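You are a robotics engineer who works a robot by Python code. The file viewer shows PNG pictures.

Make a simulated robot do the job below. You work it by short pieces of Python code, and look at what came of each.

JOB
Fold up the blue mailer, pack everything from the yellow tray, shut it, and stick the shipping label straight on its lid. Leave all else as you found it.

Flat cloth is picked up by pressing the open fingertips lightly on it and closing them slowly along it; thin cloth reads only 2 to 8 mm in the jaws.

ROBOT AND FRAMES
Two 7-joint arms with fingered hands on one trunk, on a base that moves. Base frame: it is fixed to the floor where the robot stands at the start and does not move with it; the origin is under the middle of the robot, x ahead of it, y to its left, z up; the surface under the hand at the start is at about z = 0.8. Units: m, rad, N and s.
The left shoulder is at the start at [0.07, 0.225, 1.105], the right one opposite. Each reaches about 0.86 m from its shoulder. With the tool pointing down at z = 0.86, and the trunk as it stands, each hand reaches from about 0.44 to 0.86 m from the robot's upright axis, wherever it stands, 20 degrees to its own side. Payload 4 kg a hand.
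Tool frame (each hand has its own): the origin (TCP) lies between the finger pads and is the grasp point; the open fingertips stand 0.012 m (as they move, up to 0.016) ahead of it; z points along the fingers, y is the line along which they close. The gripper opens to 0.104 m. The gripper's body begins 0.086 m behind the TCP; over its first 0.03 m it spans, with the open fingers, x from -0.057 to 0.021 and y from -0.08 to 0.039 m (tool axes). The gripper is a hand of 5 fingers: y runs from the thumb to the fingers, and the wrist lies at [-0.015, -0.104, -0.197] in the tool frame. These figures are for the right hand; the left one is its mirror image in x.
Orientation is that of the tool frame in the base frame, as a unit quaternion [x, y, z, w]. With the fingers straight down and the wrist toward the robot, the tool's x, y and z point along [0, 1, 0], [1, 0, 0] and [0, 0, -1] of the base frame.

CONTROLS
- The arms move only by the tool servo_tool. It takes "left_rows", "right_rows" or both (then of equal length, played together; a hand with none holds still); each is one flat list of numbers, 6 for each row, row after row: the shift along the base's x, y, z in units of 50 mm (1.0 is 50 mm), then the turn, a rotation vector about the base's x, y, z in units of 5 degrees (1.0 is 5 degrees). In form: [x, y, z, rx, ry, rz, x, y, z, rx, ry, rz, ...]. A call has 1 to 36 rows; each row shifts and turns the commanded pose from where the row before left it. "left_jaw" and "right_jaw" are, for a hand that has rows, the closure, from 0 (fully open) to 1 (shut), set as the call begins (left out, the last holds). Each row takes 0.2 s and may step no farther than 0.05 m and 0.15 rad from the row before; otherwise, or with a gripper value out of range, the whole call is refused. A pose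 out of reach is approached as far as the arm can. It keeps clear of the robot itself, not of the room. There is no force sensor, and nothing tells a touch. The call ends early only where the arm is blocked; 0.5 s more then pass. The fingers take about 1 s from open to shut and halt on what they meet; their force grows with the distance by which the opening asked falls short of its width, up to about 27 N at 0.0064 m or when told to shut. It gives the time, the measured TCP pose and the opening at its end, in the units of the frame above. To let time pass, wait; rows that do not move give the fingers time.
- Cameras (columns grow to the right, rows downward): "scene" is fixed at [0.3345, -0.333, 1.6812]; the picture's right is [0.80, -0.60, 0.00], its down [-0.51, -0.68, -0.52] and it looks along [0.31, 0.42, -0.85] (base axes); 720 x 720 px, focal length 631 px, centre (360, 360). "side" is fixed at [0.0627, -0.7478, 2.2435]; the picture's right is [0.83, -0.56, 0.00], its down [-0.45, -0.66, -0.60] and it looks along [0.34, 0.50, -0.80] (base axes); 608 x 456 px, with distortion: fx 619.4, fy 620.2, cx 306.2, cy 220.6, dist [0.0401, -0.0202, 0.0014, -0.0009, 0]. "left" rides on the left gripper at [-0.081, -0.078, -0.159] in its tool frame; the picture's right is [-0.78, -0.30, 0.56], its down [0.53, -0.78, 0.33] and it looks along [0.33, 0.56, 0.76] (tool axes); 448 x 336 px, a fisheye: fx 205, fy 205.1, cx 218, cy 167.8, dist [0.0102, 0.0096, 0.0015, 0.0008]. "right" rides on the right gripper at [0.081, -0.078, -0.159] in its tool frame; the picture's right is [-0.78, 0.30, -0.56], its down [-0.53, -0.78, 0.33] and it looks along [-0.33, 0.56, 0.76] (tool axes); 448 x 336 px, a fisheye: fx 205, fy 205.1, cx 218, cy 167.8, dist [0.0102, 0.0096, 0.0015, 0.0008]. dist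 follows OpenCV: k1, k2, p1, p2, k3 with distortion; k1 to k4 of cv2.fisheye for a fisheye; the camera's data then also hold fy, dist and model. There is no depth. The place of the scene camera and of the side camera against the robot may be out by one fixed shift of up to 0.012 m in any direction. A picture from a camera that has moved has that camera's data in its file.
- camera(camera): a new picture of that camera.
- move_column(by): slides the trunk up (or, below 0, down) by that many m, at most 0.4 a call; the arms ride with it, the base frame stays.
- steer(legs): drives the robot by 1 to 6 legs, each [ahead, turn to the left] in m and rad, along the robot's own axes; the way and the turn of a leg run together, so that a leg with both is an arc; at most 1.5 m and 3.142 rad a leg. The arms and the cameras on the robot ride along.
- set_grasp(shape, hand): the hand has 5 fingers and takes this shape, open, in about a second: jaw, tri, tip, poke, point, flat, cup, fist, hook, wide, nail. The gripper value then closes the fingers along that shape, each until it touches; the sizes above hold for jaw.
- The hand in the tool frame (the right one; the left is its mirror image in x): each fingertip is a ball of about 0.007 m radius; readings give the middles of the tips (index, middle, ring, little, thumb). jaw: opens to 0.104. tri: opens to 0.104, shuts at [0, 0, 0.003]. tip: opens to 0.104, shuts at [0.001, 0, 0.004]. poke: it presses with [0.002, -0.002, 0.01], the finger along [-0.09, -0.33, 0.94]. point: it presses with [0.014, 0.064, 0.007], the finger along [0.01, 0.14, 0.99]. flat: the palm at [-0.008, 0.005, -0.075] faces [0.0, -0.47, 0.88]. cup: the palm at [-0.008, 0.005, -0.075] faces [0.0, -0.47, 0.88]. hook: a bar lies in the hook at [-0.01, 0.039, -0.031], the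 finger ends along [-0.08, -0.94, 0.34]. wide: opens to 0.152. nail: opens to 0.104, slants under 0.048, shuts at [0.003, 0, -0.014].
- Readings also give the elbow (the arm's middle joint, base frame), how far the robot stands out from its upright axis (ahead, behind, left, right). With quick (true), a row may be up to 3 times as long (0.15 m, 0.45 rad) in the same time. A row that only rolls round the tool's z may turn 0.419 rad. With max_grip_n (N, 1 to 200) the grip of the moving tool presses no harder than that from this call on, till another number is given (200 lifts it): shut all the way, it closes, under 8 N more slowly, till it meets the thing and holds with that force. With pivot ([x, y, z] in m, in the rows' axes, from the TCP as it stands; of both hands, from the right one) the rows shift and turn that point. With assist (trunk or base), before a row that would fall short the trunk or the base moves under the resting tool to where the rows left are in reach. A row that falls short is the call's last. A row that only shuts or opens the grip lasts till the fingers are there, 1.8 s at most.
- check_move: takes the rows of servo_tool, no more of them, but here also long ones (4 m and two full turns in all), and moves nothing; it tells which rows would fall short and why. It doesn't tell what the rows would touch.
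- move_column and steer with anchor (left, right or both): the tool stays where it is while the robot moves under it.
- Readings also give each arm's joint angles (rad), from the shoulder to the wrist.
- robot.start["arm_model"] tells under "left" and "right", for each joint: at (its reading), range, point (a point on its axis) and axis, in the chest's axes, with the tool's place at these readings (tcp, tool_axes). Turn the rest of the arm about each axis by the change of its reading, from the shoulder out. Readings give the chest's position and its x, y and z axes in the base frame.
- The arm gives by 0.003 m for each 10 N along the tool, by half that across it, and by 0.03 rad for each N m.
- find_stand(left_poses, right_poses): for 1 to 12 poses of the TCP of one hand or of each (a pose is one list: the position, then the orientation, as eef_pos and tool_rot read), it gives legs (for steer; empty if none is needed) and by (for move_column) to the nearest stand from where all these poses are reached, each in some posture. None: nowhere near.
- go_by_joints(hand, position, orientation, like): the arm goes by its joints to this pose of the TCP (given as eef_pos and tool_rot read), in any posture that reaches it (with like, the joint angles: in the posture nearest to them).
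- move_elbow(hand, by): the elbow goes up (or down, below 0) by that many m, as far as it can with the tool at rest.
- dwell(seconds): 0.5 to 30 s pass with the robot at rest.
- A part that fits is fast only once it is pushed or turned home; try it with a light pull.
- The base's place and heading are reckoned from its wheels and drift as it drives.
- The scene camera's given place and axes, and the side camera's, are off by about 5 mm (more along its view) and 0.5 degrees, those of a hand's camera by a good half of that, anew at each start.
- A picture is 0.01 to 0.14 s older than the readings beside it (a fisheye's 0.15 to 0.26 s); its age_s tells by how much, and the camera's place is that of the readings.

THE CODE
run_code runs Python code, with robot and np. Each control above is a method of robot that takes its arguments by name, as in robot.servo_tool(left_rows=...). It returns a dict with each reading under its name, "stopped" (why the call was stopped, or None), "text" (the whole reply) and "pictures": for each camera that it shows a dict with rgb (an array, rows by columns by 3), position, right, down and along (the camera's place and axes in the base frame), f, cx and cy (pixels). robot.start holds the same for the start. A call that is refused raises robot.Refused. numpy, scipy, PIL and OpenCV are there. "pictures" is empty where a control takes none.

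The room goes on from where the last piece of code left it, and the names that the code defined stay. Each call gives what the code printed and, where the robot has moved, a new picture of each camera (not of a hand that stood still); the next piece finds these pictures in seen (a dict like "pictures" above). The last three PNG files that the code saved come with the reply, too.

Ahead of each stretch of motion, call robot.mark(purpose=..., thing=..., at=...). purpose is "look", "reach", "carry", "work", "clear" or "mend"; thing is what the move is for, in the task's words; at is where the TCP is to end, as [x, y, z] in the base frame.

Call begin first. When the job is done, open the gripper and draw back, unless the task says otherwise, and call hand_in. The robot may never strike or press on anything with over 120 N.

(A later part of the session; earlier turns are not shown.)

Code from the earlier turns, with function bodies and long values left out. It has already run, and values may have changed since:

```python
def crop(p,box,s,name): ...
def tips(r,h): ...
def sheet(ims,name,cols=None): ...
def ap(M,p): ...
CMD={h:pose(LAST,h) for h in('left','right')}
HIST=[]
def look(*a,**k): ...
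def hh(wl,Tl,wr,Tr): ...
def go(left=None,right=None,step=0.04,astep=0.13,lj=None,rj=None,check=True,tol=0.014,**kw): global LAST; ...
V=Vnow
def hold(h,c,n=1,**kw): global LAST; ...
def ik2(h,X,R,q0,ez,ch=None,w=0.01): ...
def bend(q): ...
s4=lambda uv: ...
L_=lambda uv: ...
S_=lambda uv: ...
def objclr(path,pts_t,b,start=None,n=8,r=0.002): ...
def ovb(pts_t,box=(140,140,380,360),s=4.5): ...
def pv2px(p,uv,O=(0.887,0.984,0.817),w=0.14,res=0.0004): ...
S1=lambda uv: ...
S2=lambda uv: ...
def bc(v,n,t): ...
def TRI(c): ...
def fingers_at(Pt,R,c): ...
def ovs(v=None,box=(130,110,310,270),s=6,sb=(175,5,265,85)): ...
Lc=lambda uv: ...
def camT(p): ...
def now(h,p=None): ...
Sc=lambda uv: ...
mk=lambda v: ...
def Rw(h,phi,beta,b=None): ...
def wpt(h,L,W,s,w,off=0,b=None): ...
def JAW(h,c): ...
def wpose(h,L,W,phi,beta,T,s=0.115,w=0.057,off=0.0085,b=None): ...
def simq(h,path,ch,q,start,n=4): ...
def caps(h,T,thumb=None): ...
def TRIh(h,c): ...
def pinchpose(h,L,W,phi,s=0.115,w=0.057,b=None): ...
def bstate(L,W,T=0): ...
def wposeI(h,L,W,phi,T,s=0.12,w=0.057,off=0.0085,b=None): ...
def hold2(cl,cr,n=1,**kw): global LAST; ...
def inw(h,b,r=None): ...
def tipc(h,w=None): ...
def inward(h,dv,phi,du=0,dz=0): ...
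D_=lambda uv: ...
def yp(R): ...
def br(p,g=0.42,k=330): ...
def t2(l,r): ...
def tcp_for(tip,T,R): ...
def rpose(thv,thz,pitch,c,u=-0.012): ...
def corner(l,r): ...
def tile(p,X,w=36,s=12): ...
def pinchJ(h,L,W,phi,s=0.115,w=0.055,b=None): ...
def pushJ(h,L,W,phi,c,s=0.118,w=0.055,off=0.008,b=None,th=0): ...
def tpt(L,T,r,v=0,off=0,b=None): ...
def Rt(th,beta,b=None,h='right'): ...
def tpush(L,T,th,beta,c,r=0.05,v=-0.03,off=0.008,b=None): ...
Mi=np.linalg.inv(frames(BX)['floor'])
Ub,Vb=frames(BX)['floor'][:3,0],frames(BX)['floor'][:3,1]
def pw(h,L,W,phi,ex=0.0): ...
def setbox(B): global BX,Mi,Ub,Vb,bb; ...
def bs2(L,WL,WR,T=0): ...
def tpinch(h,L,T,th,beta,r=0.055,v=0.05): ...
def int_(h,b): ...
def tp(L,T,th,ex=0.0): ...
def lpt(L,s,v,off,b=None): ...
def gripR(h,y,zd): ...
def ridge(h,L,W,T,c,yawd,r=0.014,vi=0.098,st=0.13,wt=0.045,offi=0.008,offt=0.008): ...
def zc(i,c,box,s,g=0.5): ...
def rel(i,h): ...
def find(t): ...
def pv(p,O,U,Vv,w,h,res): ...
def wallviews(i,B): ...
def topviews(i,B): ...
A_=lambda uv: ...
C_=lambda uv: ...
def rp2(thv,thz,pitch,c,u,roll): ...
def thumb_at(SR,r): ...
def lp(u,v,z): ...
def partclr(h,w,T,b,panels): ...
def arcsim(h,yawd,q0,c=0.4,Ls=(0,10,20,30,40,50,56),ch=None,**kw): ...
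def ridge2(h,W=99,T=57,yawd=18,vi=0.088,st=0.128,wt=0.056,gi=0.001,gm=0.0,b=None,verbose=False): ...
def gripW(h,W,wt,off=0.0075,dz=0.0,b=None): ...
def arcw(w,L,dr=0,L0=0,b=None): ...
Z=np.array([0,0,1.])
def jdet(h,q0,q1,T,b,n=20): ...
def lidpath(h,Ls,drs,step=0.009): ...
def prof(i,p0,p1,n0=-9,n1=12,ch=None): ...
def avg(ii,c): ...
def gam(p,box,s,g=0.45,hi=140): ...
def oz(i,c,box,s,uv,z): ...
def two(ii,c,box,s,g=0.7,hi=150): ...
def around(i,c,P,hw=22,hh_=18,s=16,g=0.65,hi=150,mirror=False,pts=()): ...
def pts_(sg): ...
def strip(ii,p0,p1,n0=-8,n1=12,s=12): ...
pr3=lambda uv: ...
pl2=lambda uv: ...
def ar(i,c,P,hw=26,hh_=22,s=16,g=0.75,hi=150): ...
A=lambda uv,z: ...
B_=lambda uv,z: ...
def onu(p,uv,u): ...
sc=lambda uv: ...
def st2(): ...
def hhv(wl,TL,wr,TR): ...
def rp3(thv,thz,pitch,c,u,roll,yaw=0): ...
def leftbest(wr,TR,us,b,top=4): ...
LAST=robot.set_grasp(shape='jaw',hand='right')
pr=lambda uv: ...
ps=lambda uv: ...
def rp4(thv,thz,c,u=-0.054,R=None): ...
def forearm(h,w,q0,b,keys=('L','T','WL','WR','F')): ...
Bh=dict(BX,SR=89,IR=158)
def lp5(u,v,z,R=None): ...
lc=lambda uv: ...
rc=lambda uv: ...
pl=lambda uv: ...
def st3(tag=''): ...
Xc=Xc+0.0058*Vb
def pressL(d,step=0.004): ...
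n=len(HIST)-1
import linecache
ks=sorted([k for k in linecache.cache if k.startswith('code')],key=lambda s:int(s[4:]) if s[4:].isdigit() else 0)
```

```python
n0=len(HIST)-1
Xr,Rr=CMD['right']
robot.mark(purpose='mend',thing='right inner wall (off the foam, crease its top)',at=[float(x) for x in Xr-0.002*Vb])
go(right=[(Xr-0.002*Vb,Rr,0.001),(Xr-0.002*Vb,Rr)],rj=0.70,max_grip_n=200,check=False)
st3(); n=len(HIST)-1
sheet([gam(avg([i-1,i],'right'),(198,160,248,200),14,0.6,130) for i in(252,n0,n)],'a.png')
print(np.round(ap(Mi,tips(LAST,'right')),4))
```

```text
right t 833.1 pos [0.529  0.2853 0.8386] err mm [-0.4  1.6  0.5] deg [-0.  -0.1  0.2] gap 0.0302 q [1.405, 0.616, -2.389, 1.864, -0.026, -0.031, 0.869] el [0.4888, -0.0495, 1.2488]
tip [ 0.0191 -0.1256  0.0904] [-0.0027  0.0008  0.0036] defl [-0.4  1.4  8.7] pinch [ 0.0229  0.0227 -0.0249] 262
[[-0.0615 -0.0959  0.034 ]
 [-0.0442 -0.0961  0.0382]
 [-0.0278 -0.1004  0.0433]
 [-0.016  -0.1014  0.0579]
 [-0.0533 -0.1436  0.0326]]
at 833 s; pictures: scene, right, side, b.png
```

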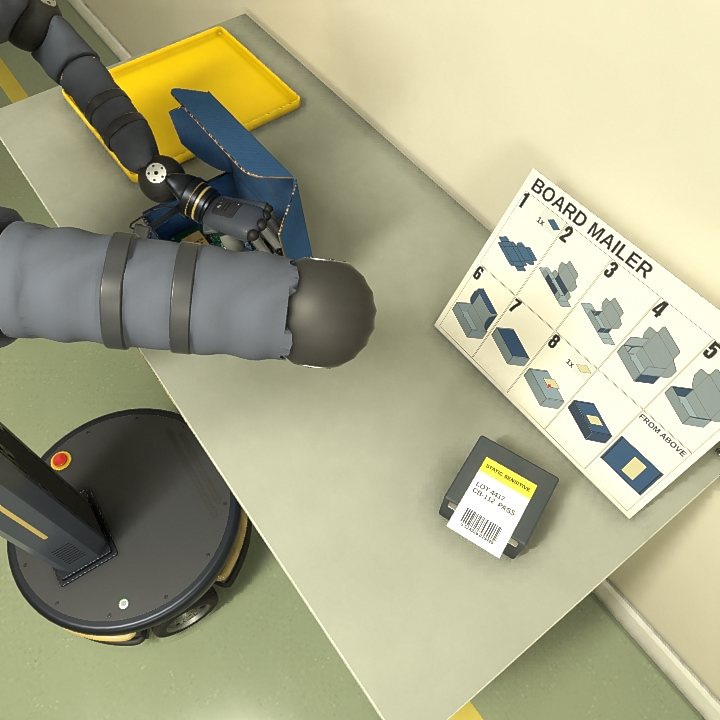

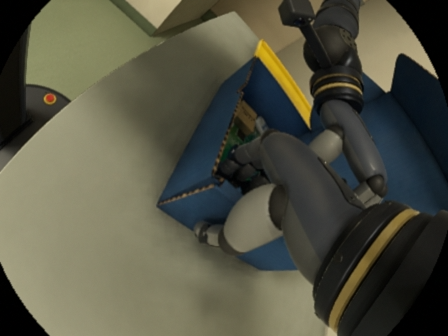

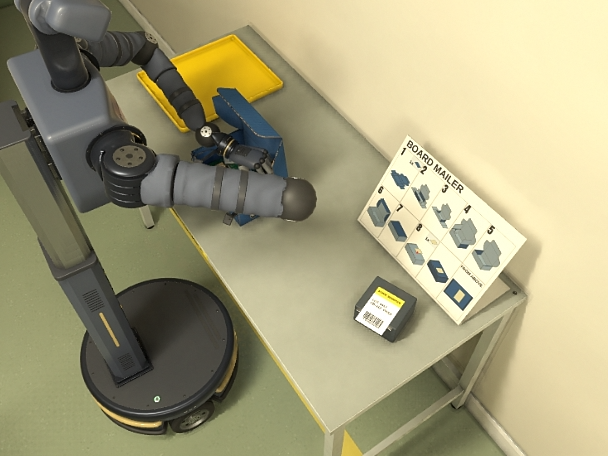

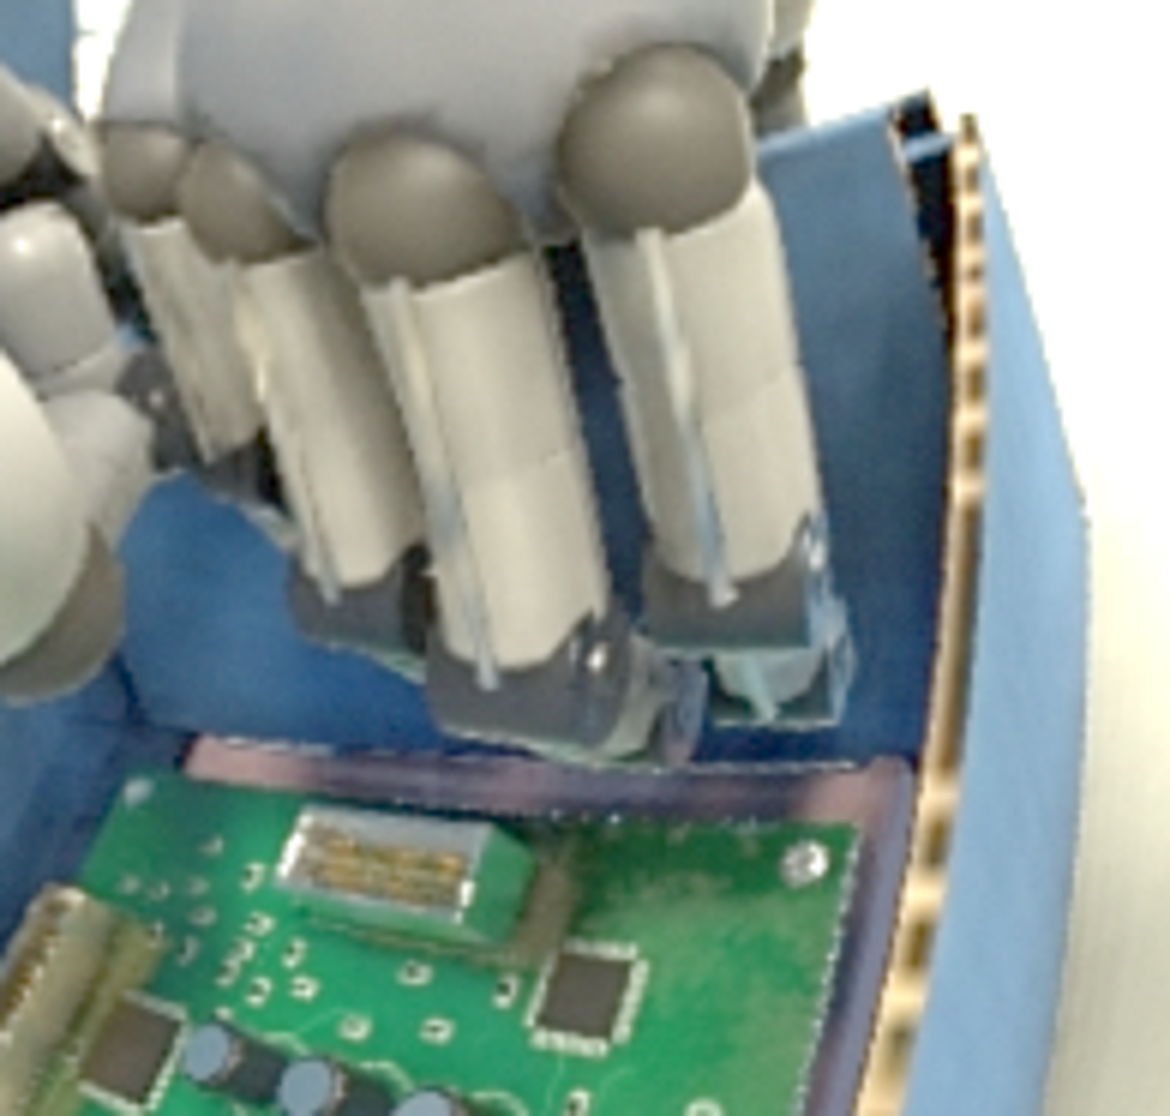

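```python
sheet([gam(avg([i-1,i],'right'),(198,160,248,200),12,0.6,130) for i in(252,n0,n)],'a.png')
sheet([gam(avg([i-1,i],'left'),(195,235,365,300),6,0.5,90) for i in(252,n)],'b.png')
for i in range(246,len(HIST),2):
    L_=HIST[i][0]; print(i,L_['time_s'],np.round(np.array(L_['right_fingertips'])[:,1],4),L_['right_finger_gap'],L_['right_eef_pos'],L_['left_eef_pos'],L_['chest position'])
```

```text
246 818.5 [ 0.036   0.0374  0.0399  0.0418 -0.037 ] 0.0619 [0.5292, 0.2377, 0.88] [0.5449, 0.546, 0.8249] [0.1659, 0.3719, 1.309]
248 821.0 [ 0.0394  0.0399  0.0399  0.0418 -0.0403] 0.0671 [0.5306, 0.294, 0.8553] [0.5446, 0.5456, 0.8251] [0.1655, 0.3714, 1.309]
250 823.5 [ 0.0163  0.0166  0.0169  0.0182 -0.0175] 0.0281 [0.5293, 0.2794, 0.8376] [0.5435, 0.5485, 0.8248] [0.1655, 0.3717, 1.3091]
252 827.9 [ 0.0243  0.0225  0.02    0.0213 -0.0243] 0.034 [0.5306, 0.2846, 0.8371] [0.6064, 0.2876, 0.9082] [0.1663, 0.3711, 1.3101]
254 829.6 [ 0.0243  0.0225  0.02    0.0213 -0.0245] 0.0349 [0.5301, 0.2846, 0.8371] [0.6048, 0.2752, 0.8929] [0.1642, 0.3706, 1.3107]
256 831.7 [ 0.0229  0.0225  0.02    0.0213 -0.0249] 0.0354 [0.5297, 0.2846, 0.8383] [0.6044, 0.2845, 0.8927] [0.1619, 0.3724, 1.3107]
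258 831.7 [ 0.0229  0.0225  0.02    0.0213 -0.0249] 0.0354 [0.5297, 0.2846, 0.8383] [0.6044, 0.2845, 0.8927] [0.1619, 0.3724, 1.3107]
260 831.7 [ 0.0229  0.0225  0.02    0.0213 -0.0249] 0.0354 [0.5297, 0.2846, 0.8383] [0.6044, 0.2845, 0.8927] [0.1619, 0.3724, 1.3107]
262 833.1 [ 0.0229  0.0227  0.0185  0.0187 -0.0249] 0.0302 [0.529, 0.2853, 0.8386] [0.6049, 0.2842, 0.8936] [0.1616, 0.3725, 1.3106]
at 833 s; pictures: a.png
```

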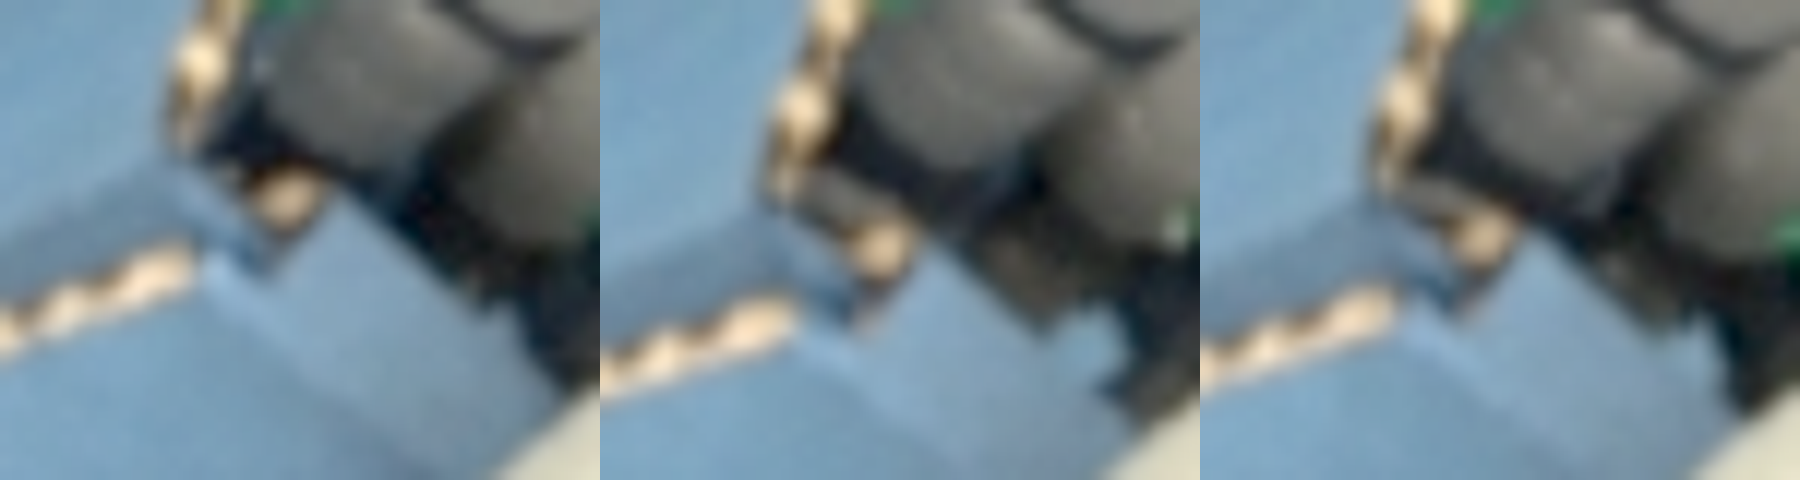

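```python
sheet([gam(avg([i-1,i],'left'),(195,235,365,300),9,0.5,70) for i in(252,n)],'b.png',cols=1)
sheet([gam(avg([i-1,i],'left'),(200,245,245,290),20,0.6,55) for i in(252,n)],'a.png')
```

```text
at 833 s; pictures: b.png, a.png
```

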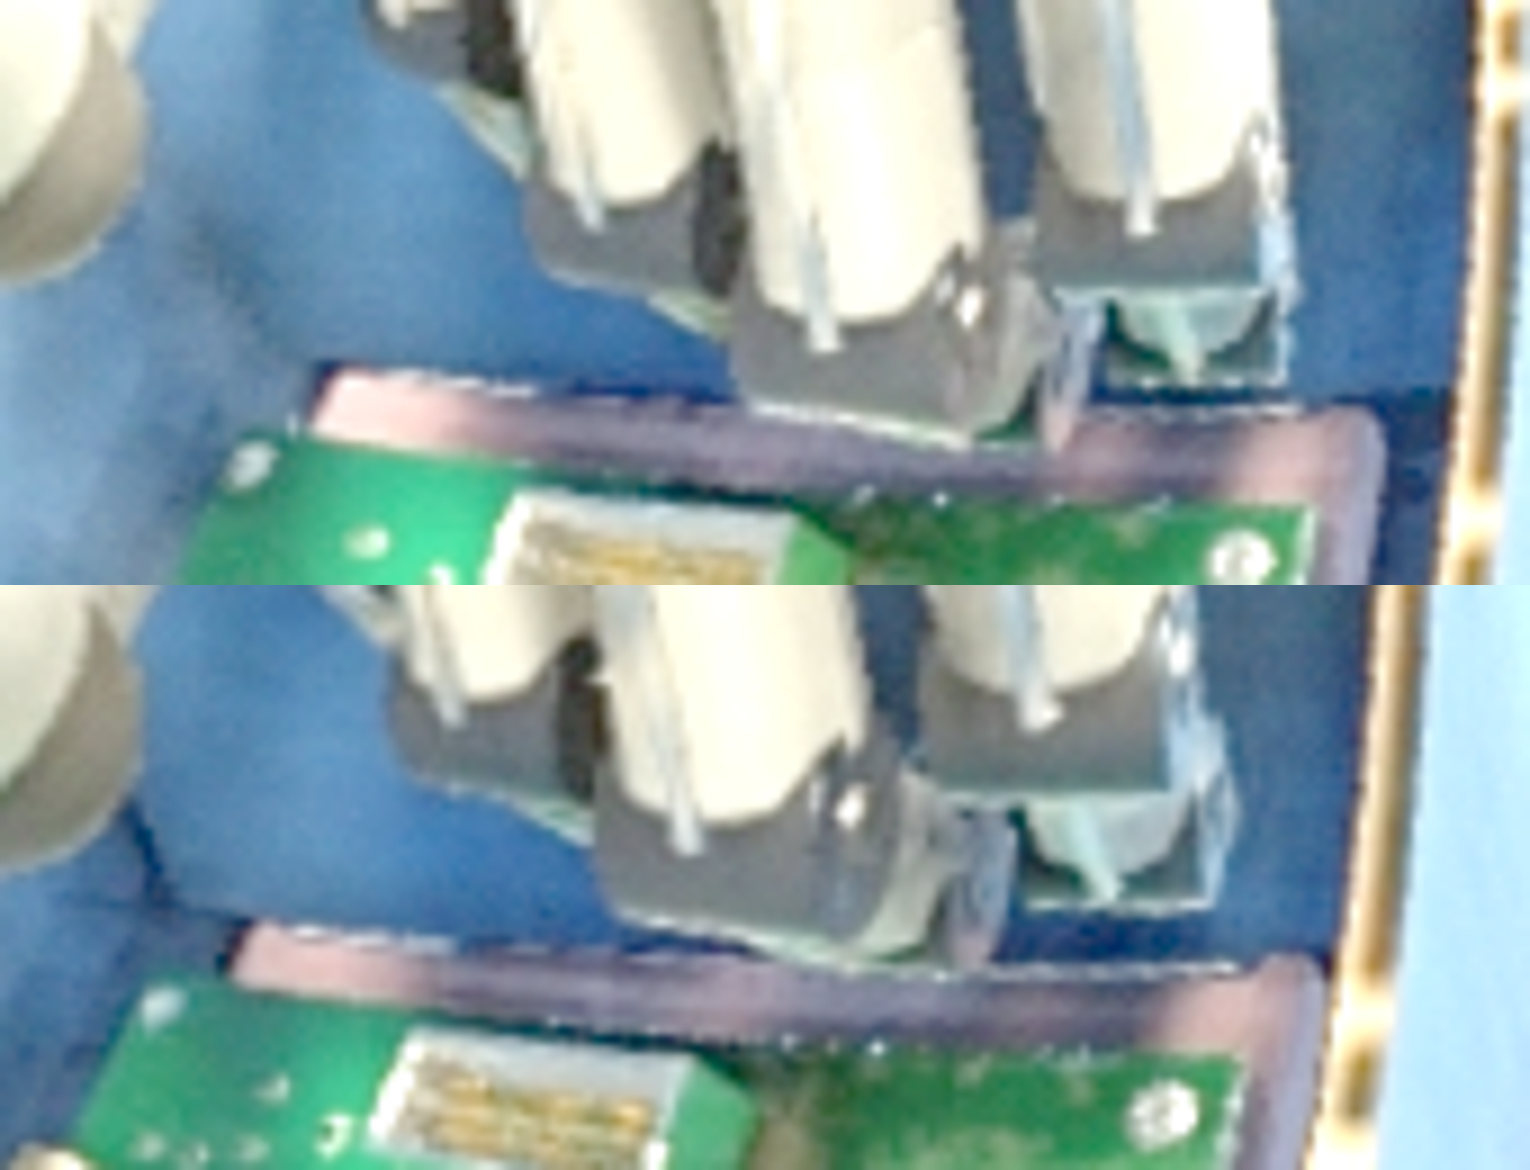

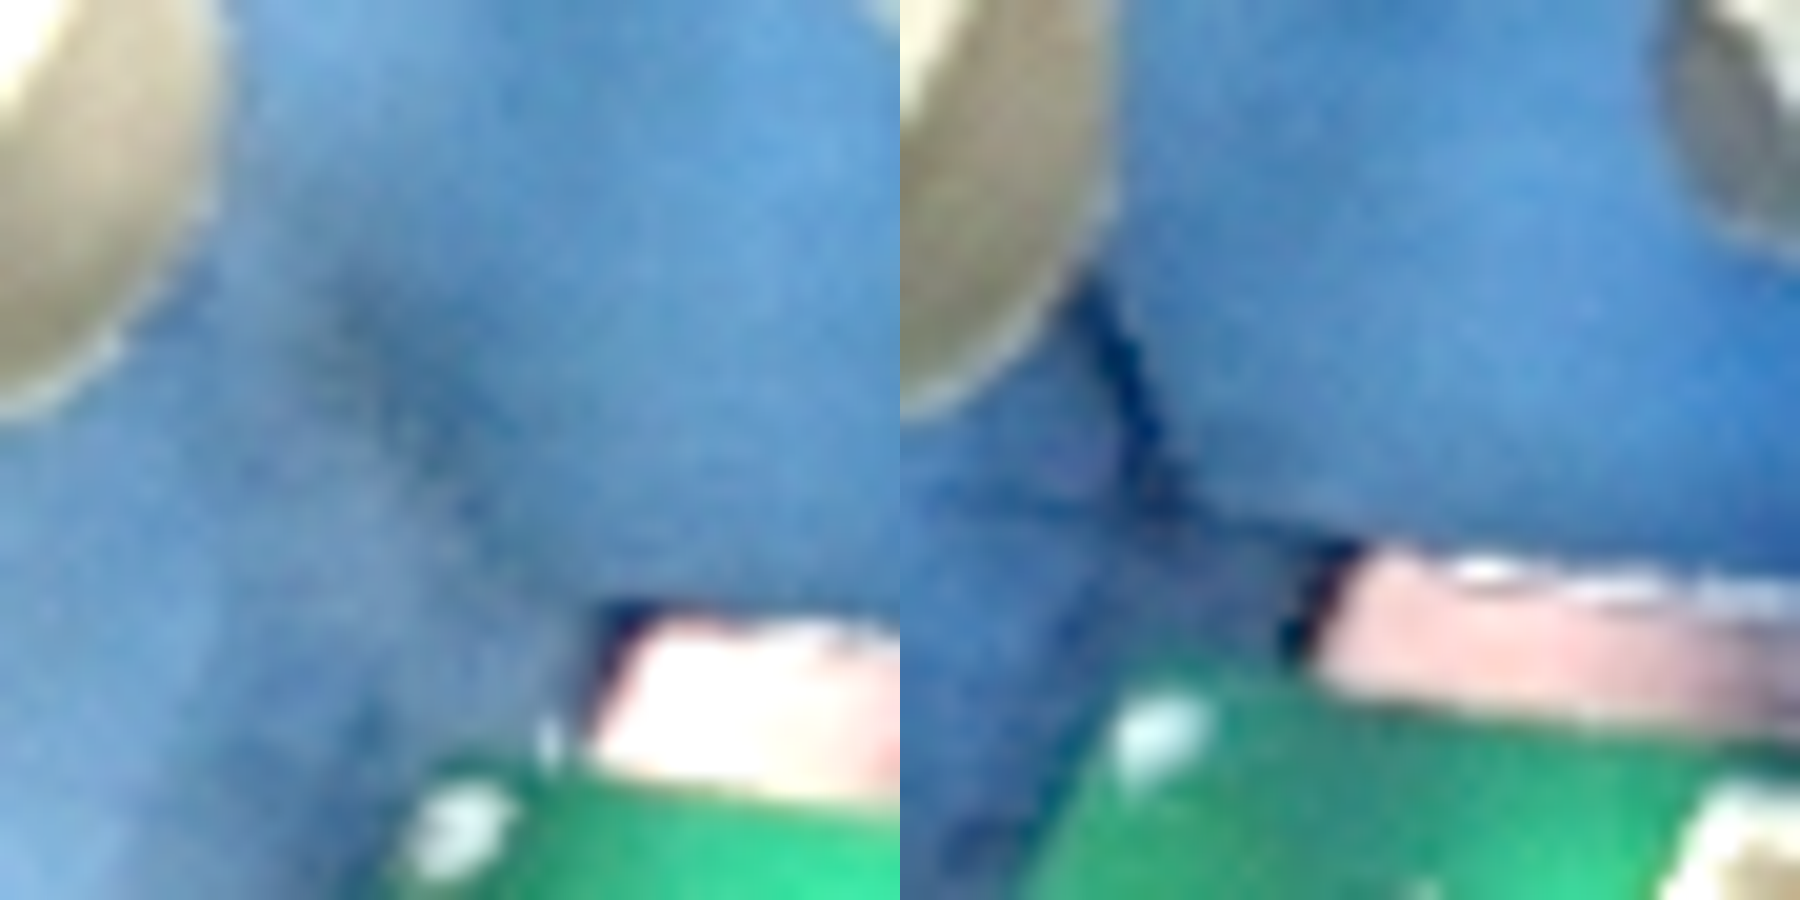

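```python
n1=len(HIST)-1
X,R=CMD['left']
robot.mark(purpose='mend',thing='top of the right side wall (crease it harder)',at=[float(x) for x in Xc-0.021*Z])
go(left=[(Xc-0.021*Z,R,0.003)],check=False,tol=0.03)
st3(); n=len(HIST)-1
sheet([gam(avg([i-1,i],'right'),(198,160,248,200),12,0.6,130) for i in(252,n1,n)],'a.png')
print(np.round(ap(Mi,tips(LAST,'right')),4)); print(LAST['left_fingertips'],LAST['chest position'])
```

```text
left t 834.3 pos [0.6034 0.2852 0.893 ] err mm [-1.7  1.6 15. ] deg [-1.  -0.8 -0.2] gap 0.0 q [0.911, 0.564, -1.826, 1.735, -1.075, -0.387, 2.059] el [0.4806, 0.7425, 1.1293]
tip [ 0.02   -0.1267  0.091 ] [-0.0017  0.0051  0.0041] defl [-2.1  3.2 14.2] pinch [ 0.0229  0.0227 -0.025 ] 264
[[-0.0619 -0.0963  0.0339]
 [-0.0454 -0.0966  0.0388]
 [-0.0282 -0.1008  0.0432]
 [-0.0165 -0.1018  0.0578]
 [-0.0543 -0.1441  0.0323]]
[[-0.0017, 0.0051, 0.0041], [0.0091, -0.0039, -0.0469], [0.0255, -0.0071, -0.0542], [0.0377, -0.0092, -0.062], [-0.0065, -0.0027, -0.0409]] [0.1611, 0.3731, 1.3097]
at 834 s; pictures: scene, right, side, b.png, a.png
```

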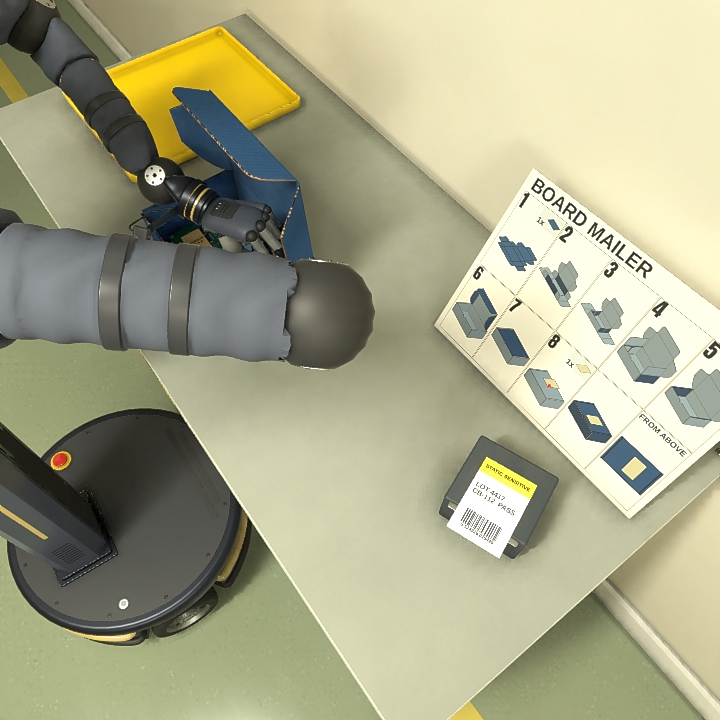

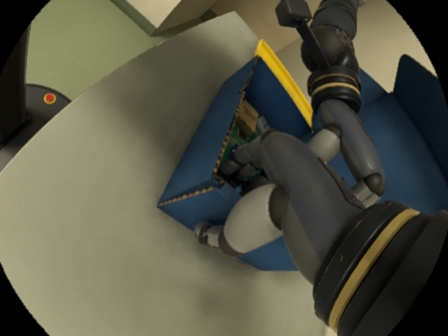

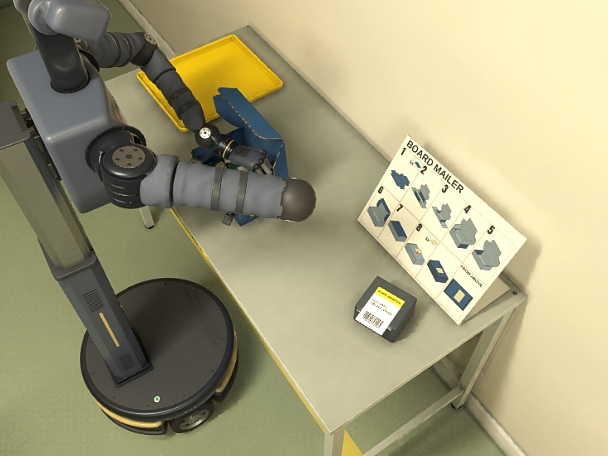

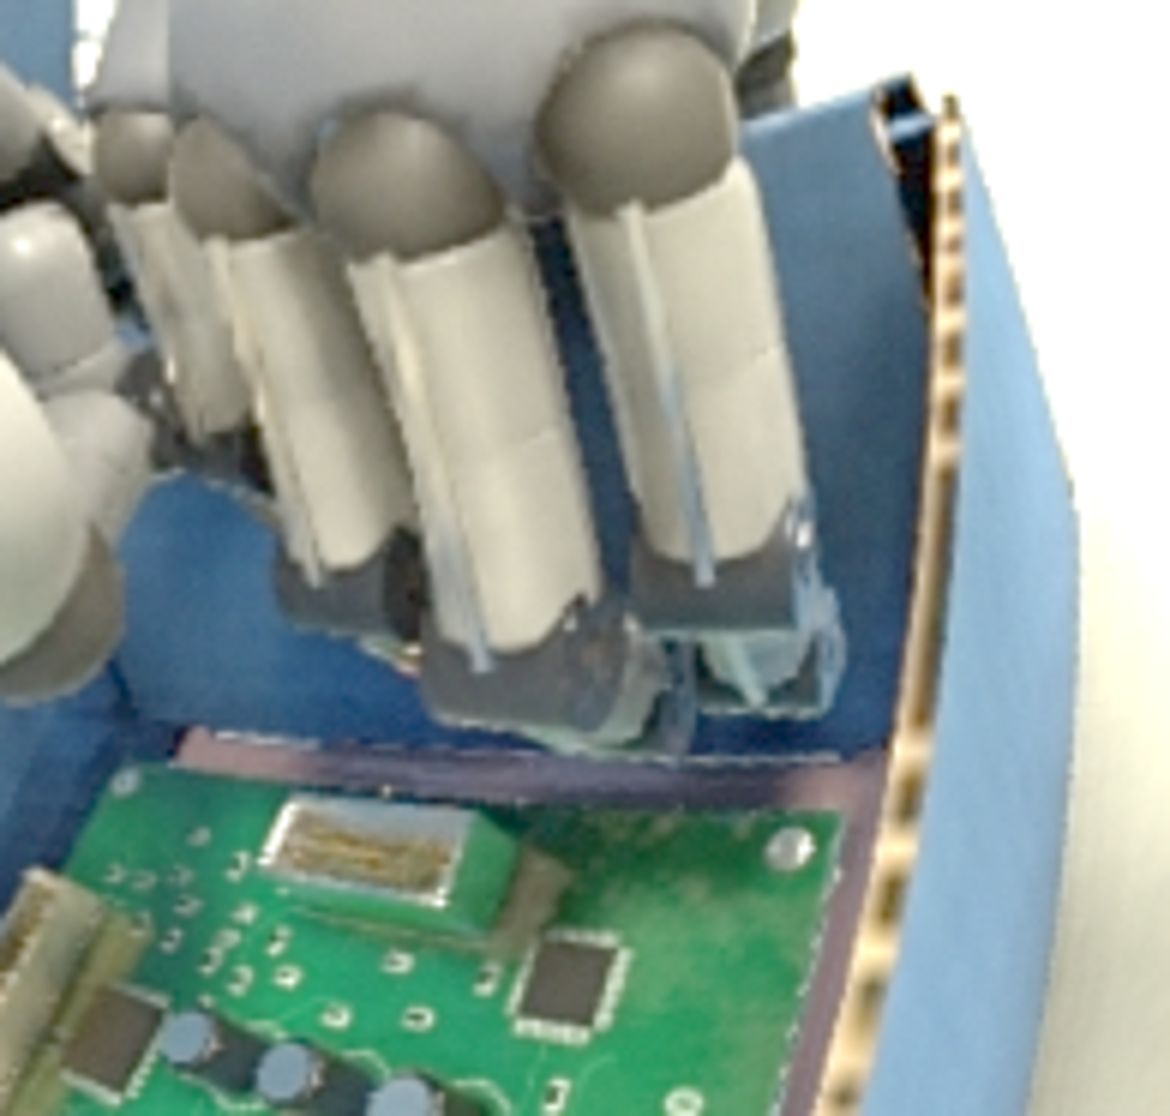

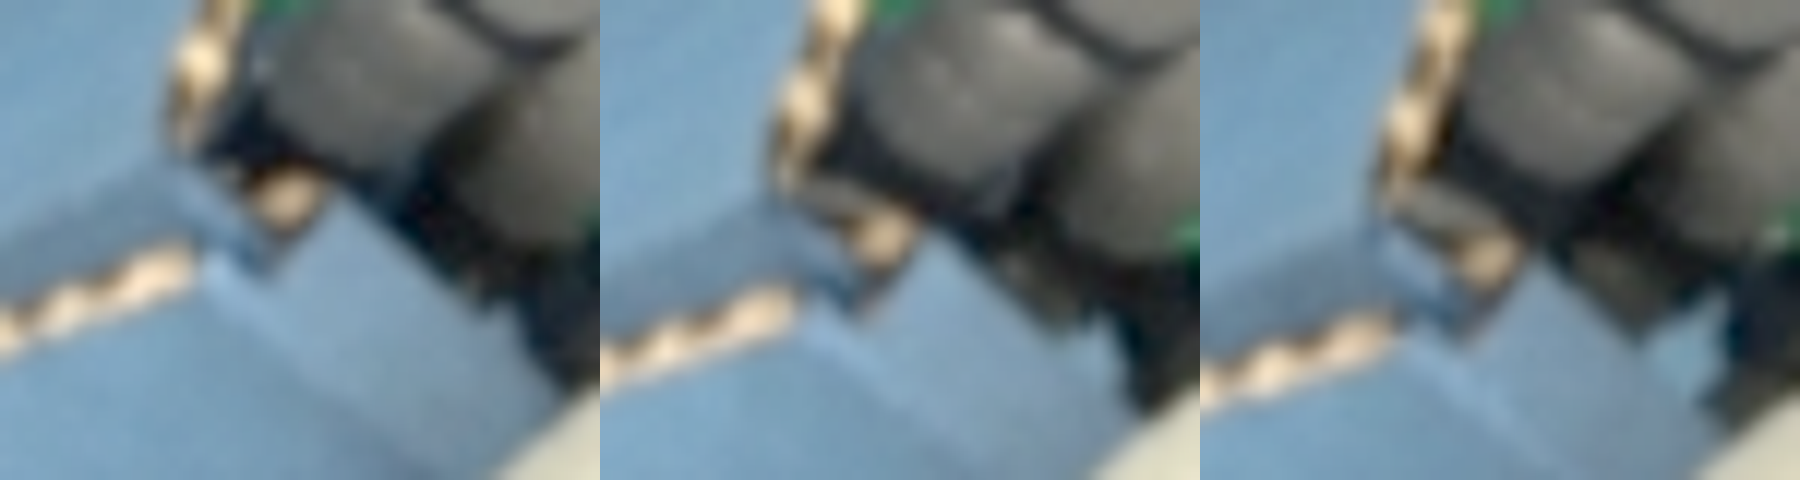

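```python
n1=len(HIST)-1
X,R=CMD['left']
robot.mark(purpose='mend',thing='right inner wall (take its foot off the foam)',at=[float(x) for x in CMD['right'][0]])
go(left=[(Xc-0.004*Z,R,0.006),(Xc+0.004*Z,R,0.004)],check=False,tol=0.03)
hold('right',0.725,n=2,max_grip_n=200)
st3(); n=len(HIST)-1
sheet([gam(avg([i-1,i],'right'),(198,160,248,200),12,0.6,130) for i in(252,n1,n)],'a.png')
print(np.round(ap(Mi,tips(LAST,'right')),4)); print(LAST['left_fingertips'],LAST['chest position'])
```

```text
left t 835.8 pos [0.6053 0.285  0.9029] err mm [ 0.2  1.4 -0.1] deg [ 0.  -0.2 -0.1] gap 0.0 q [0.969, 0.569, -1.864, 1.78, -0.944, -0.408, 1.974] el [0.4866, 0.7434, 1.1427]
t 836.8 None [0.5296, 0.2841, 0.8364] 0.0224 [[0.006, 0.0173, 0.0042], [-0.0106, 0.0171, 0.003], [-0.0281, 0.0179, -0.0001], [-0.0421, 0.0175, -0.0124], [-0.0001, -0.0149, 0.0028]]
tip [ 0.0182 -0.1234  0.0983] [-0.0032  0.0001  0.0032] defl [-0.5  3.  -1.2] pinch [ 0.0173  0.0171 -0.0149] 266
[[-0.0605 -0.1028  0.0321]
 [-0.0443 -0.103   0.0358]
 [-0.0275 -0.1024  0.0417]
 [-0.0156 -0.1039  0.0559]
 [-0.0539 -0.1349  0.0311]]
[[-0.0032, 0.0001, 0.0032], [0.0091, -0.0039, -0.0469], [0.0255, -0.0071, -0.0542], [0.0377, -0.0092, -0.062], [-0.0065, -0.0027, -0.0409]] [0.1654, 0.3719, 1.3109]
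at 837 s; pictures: scene, right, left, side, b.png, a.png
```

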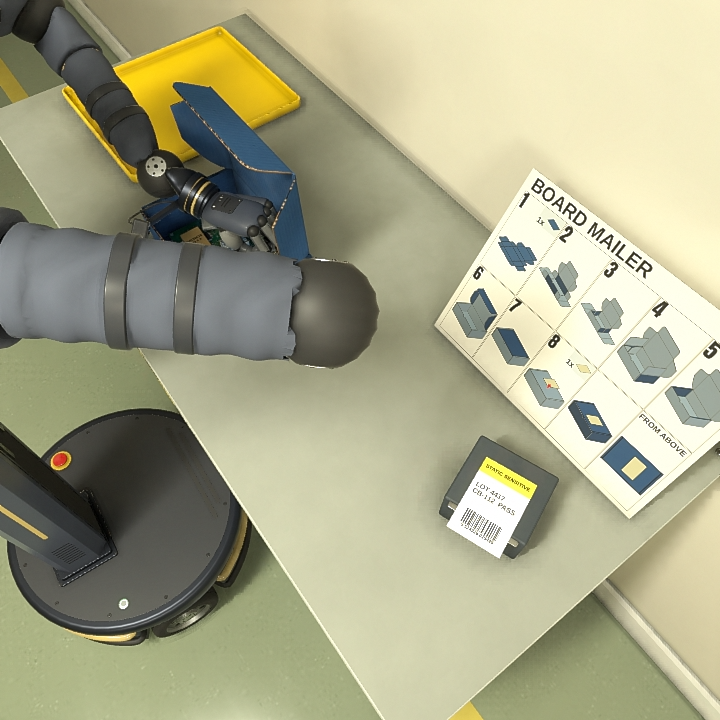

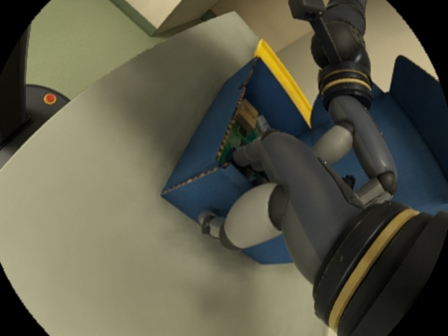

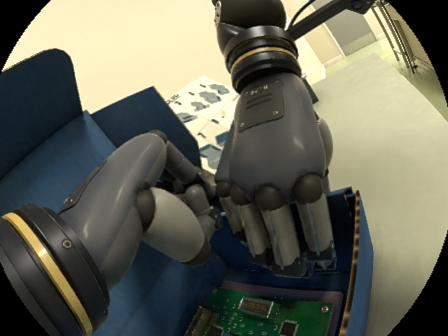

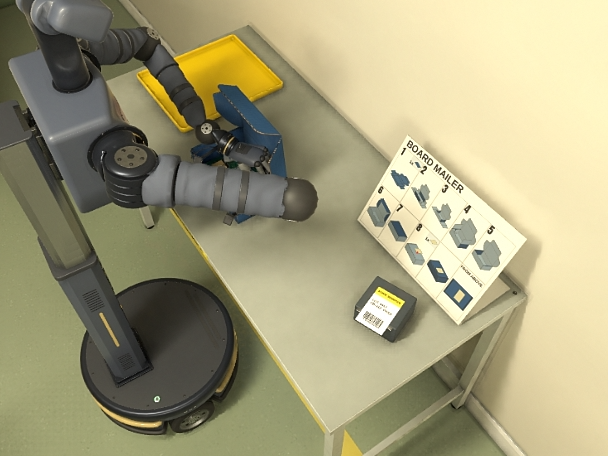

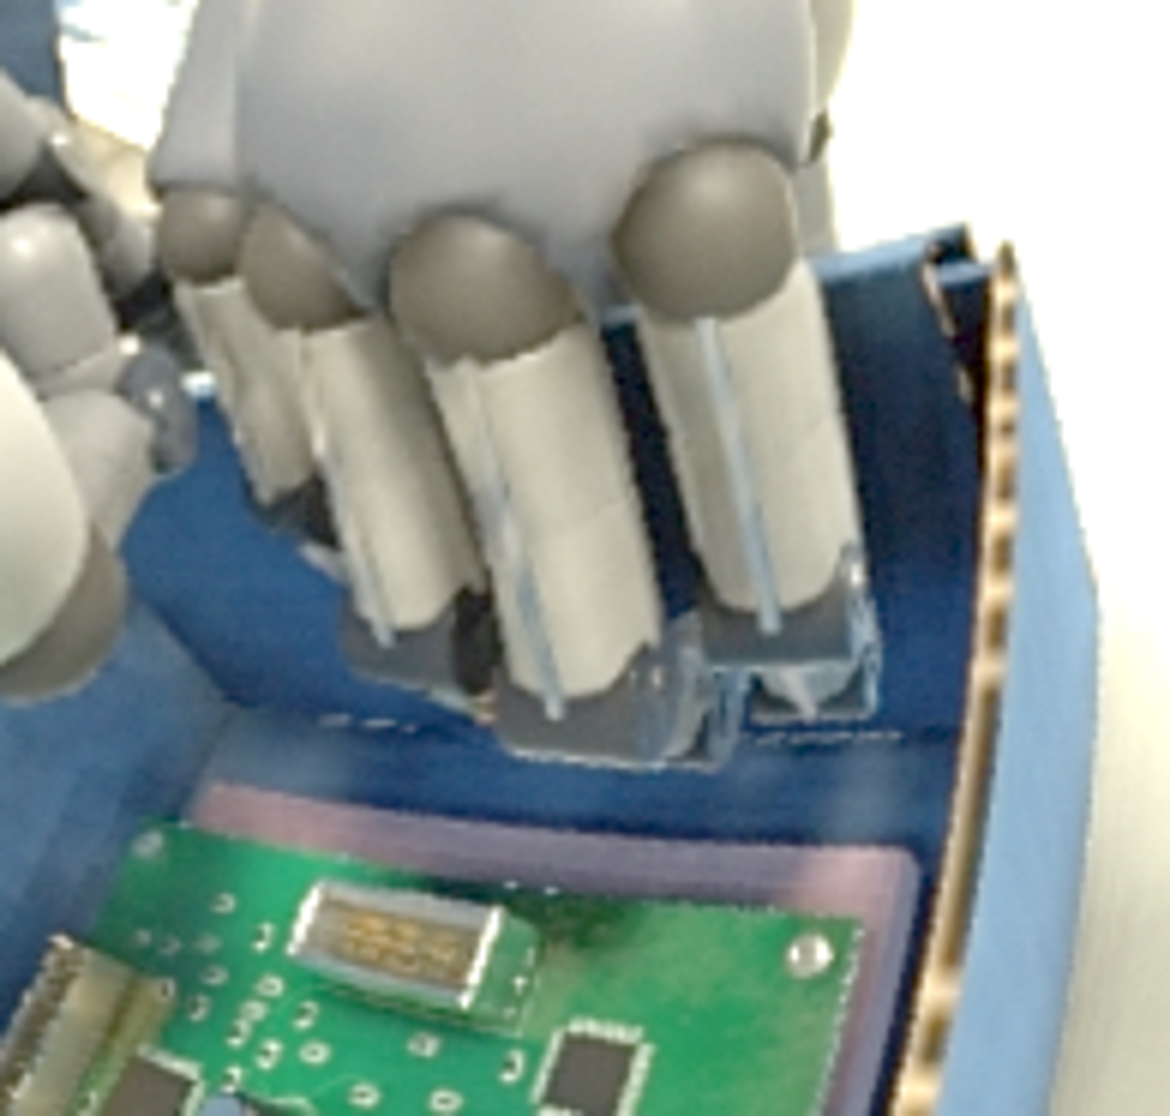

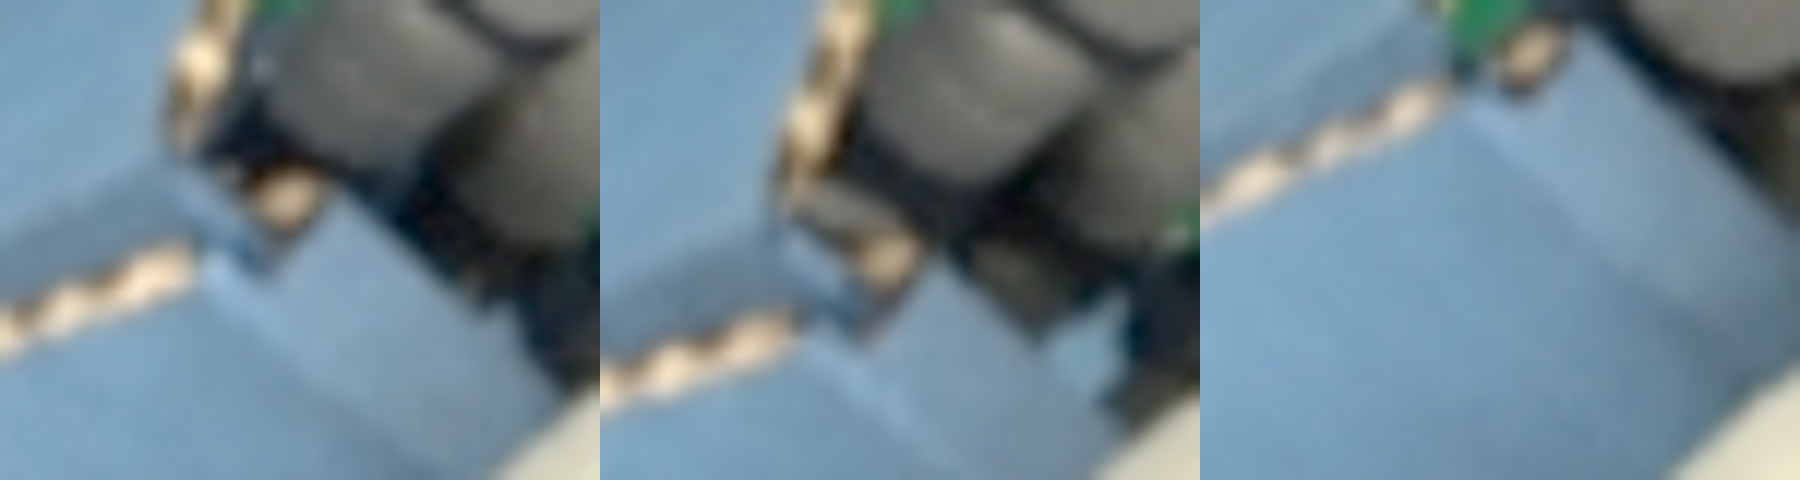

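```python
look(Bh); n=len(HIST)-1
gam(avg([n-1,n],'left'),(325,165,385,225),16,0.6,140).save('a.png'); gam(avg([n-1,n],'right'),(195,140,255,190),18,0.6,130).save('b.png')
gam(avg([n-1,n],'left'),(195,200,375,336),8,0.55,90).save('c.png')
```

```text
at 837 s; pictures: a.png, b.png, c.png
```

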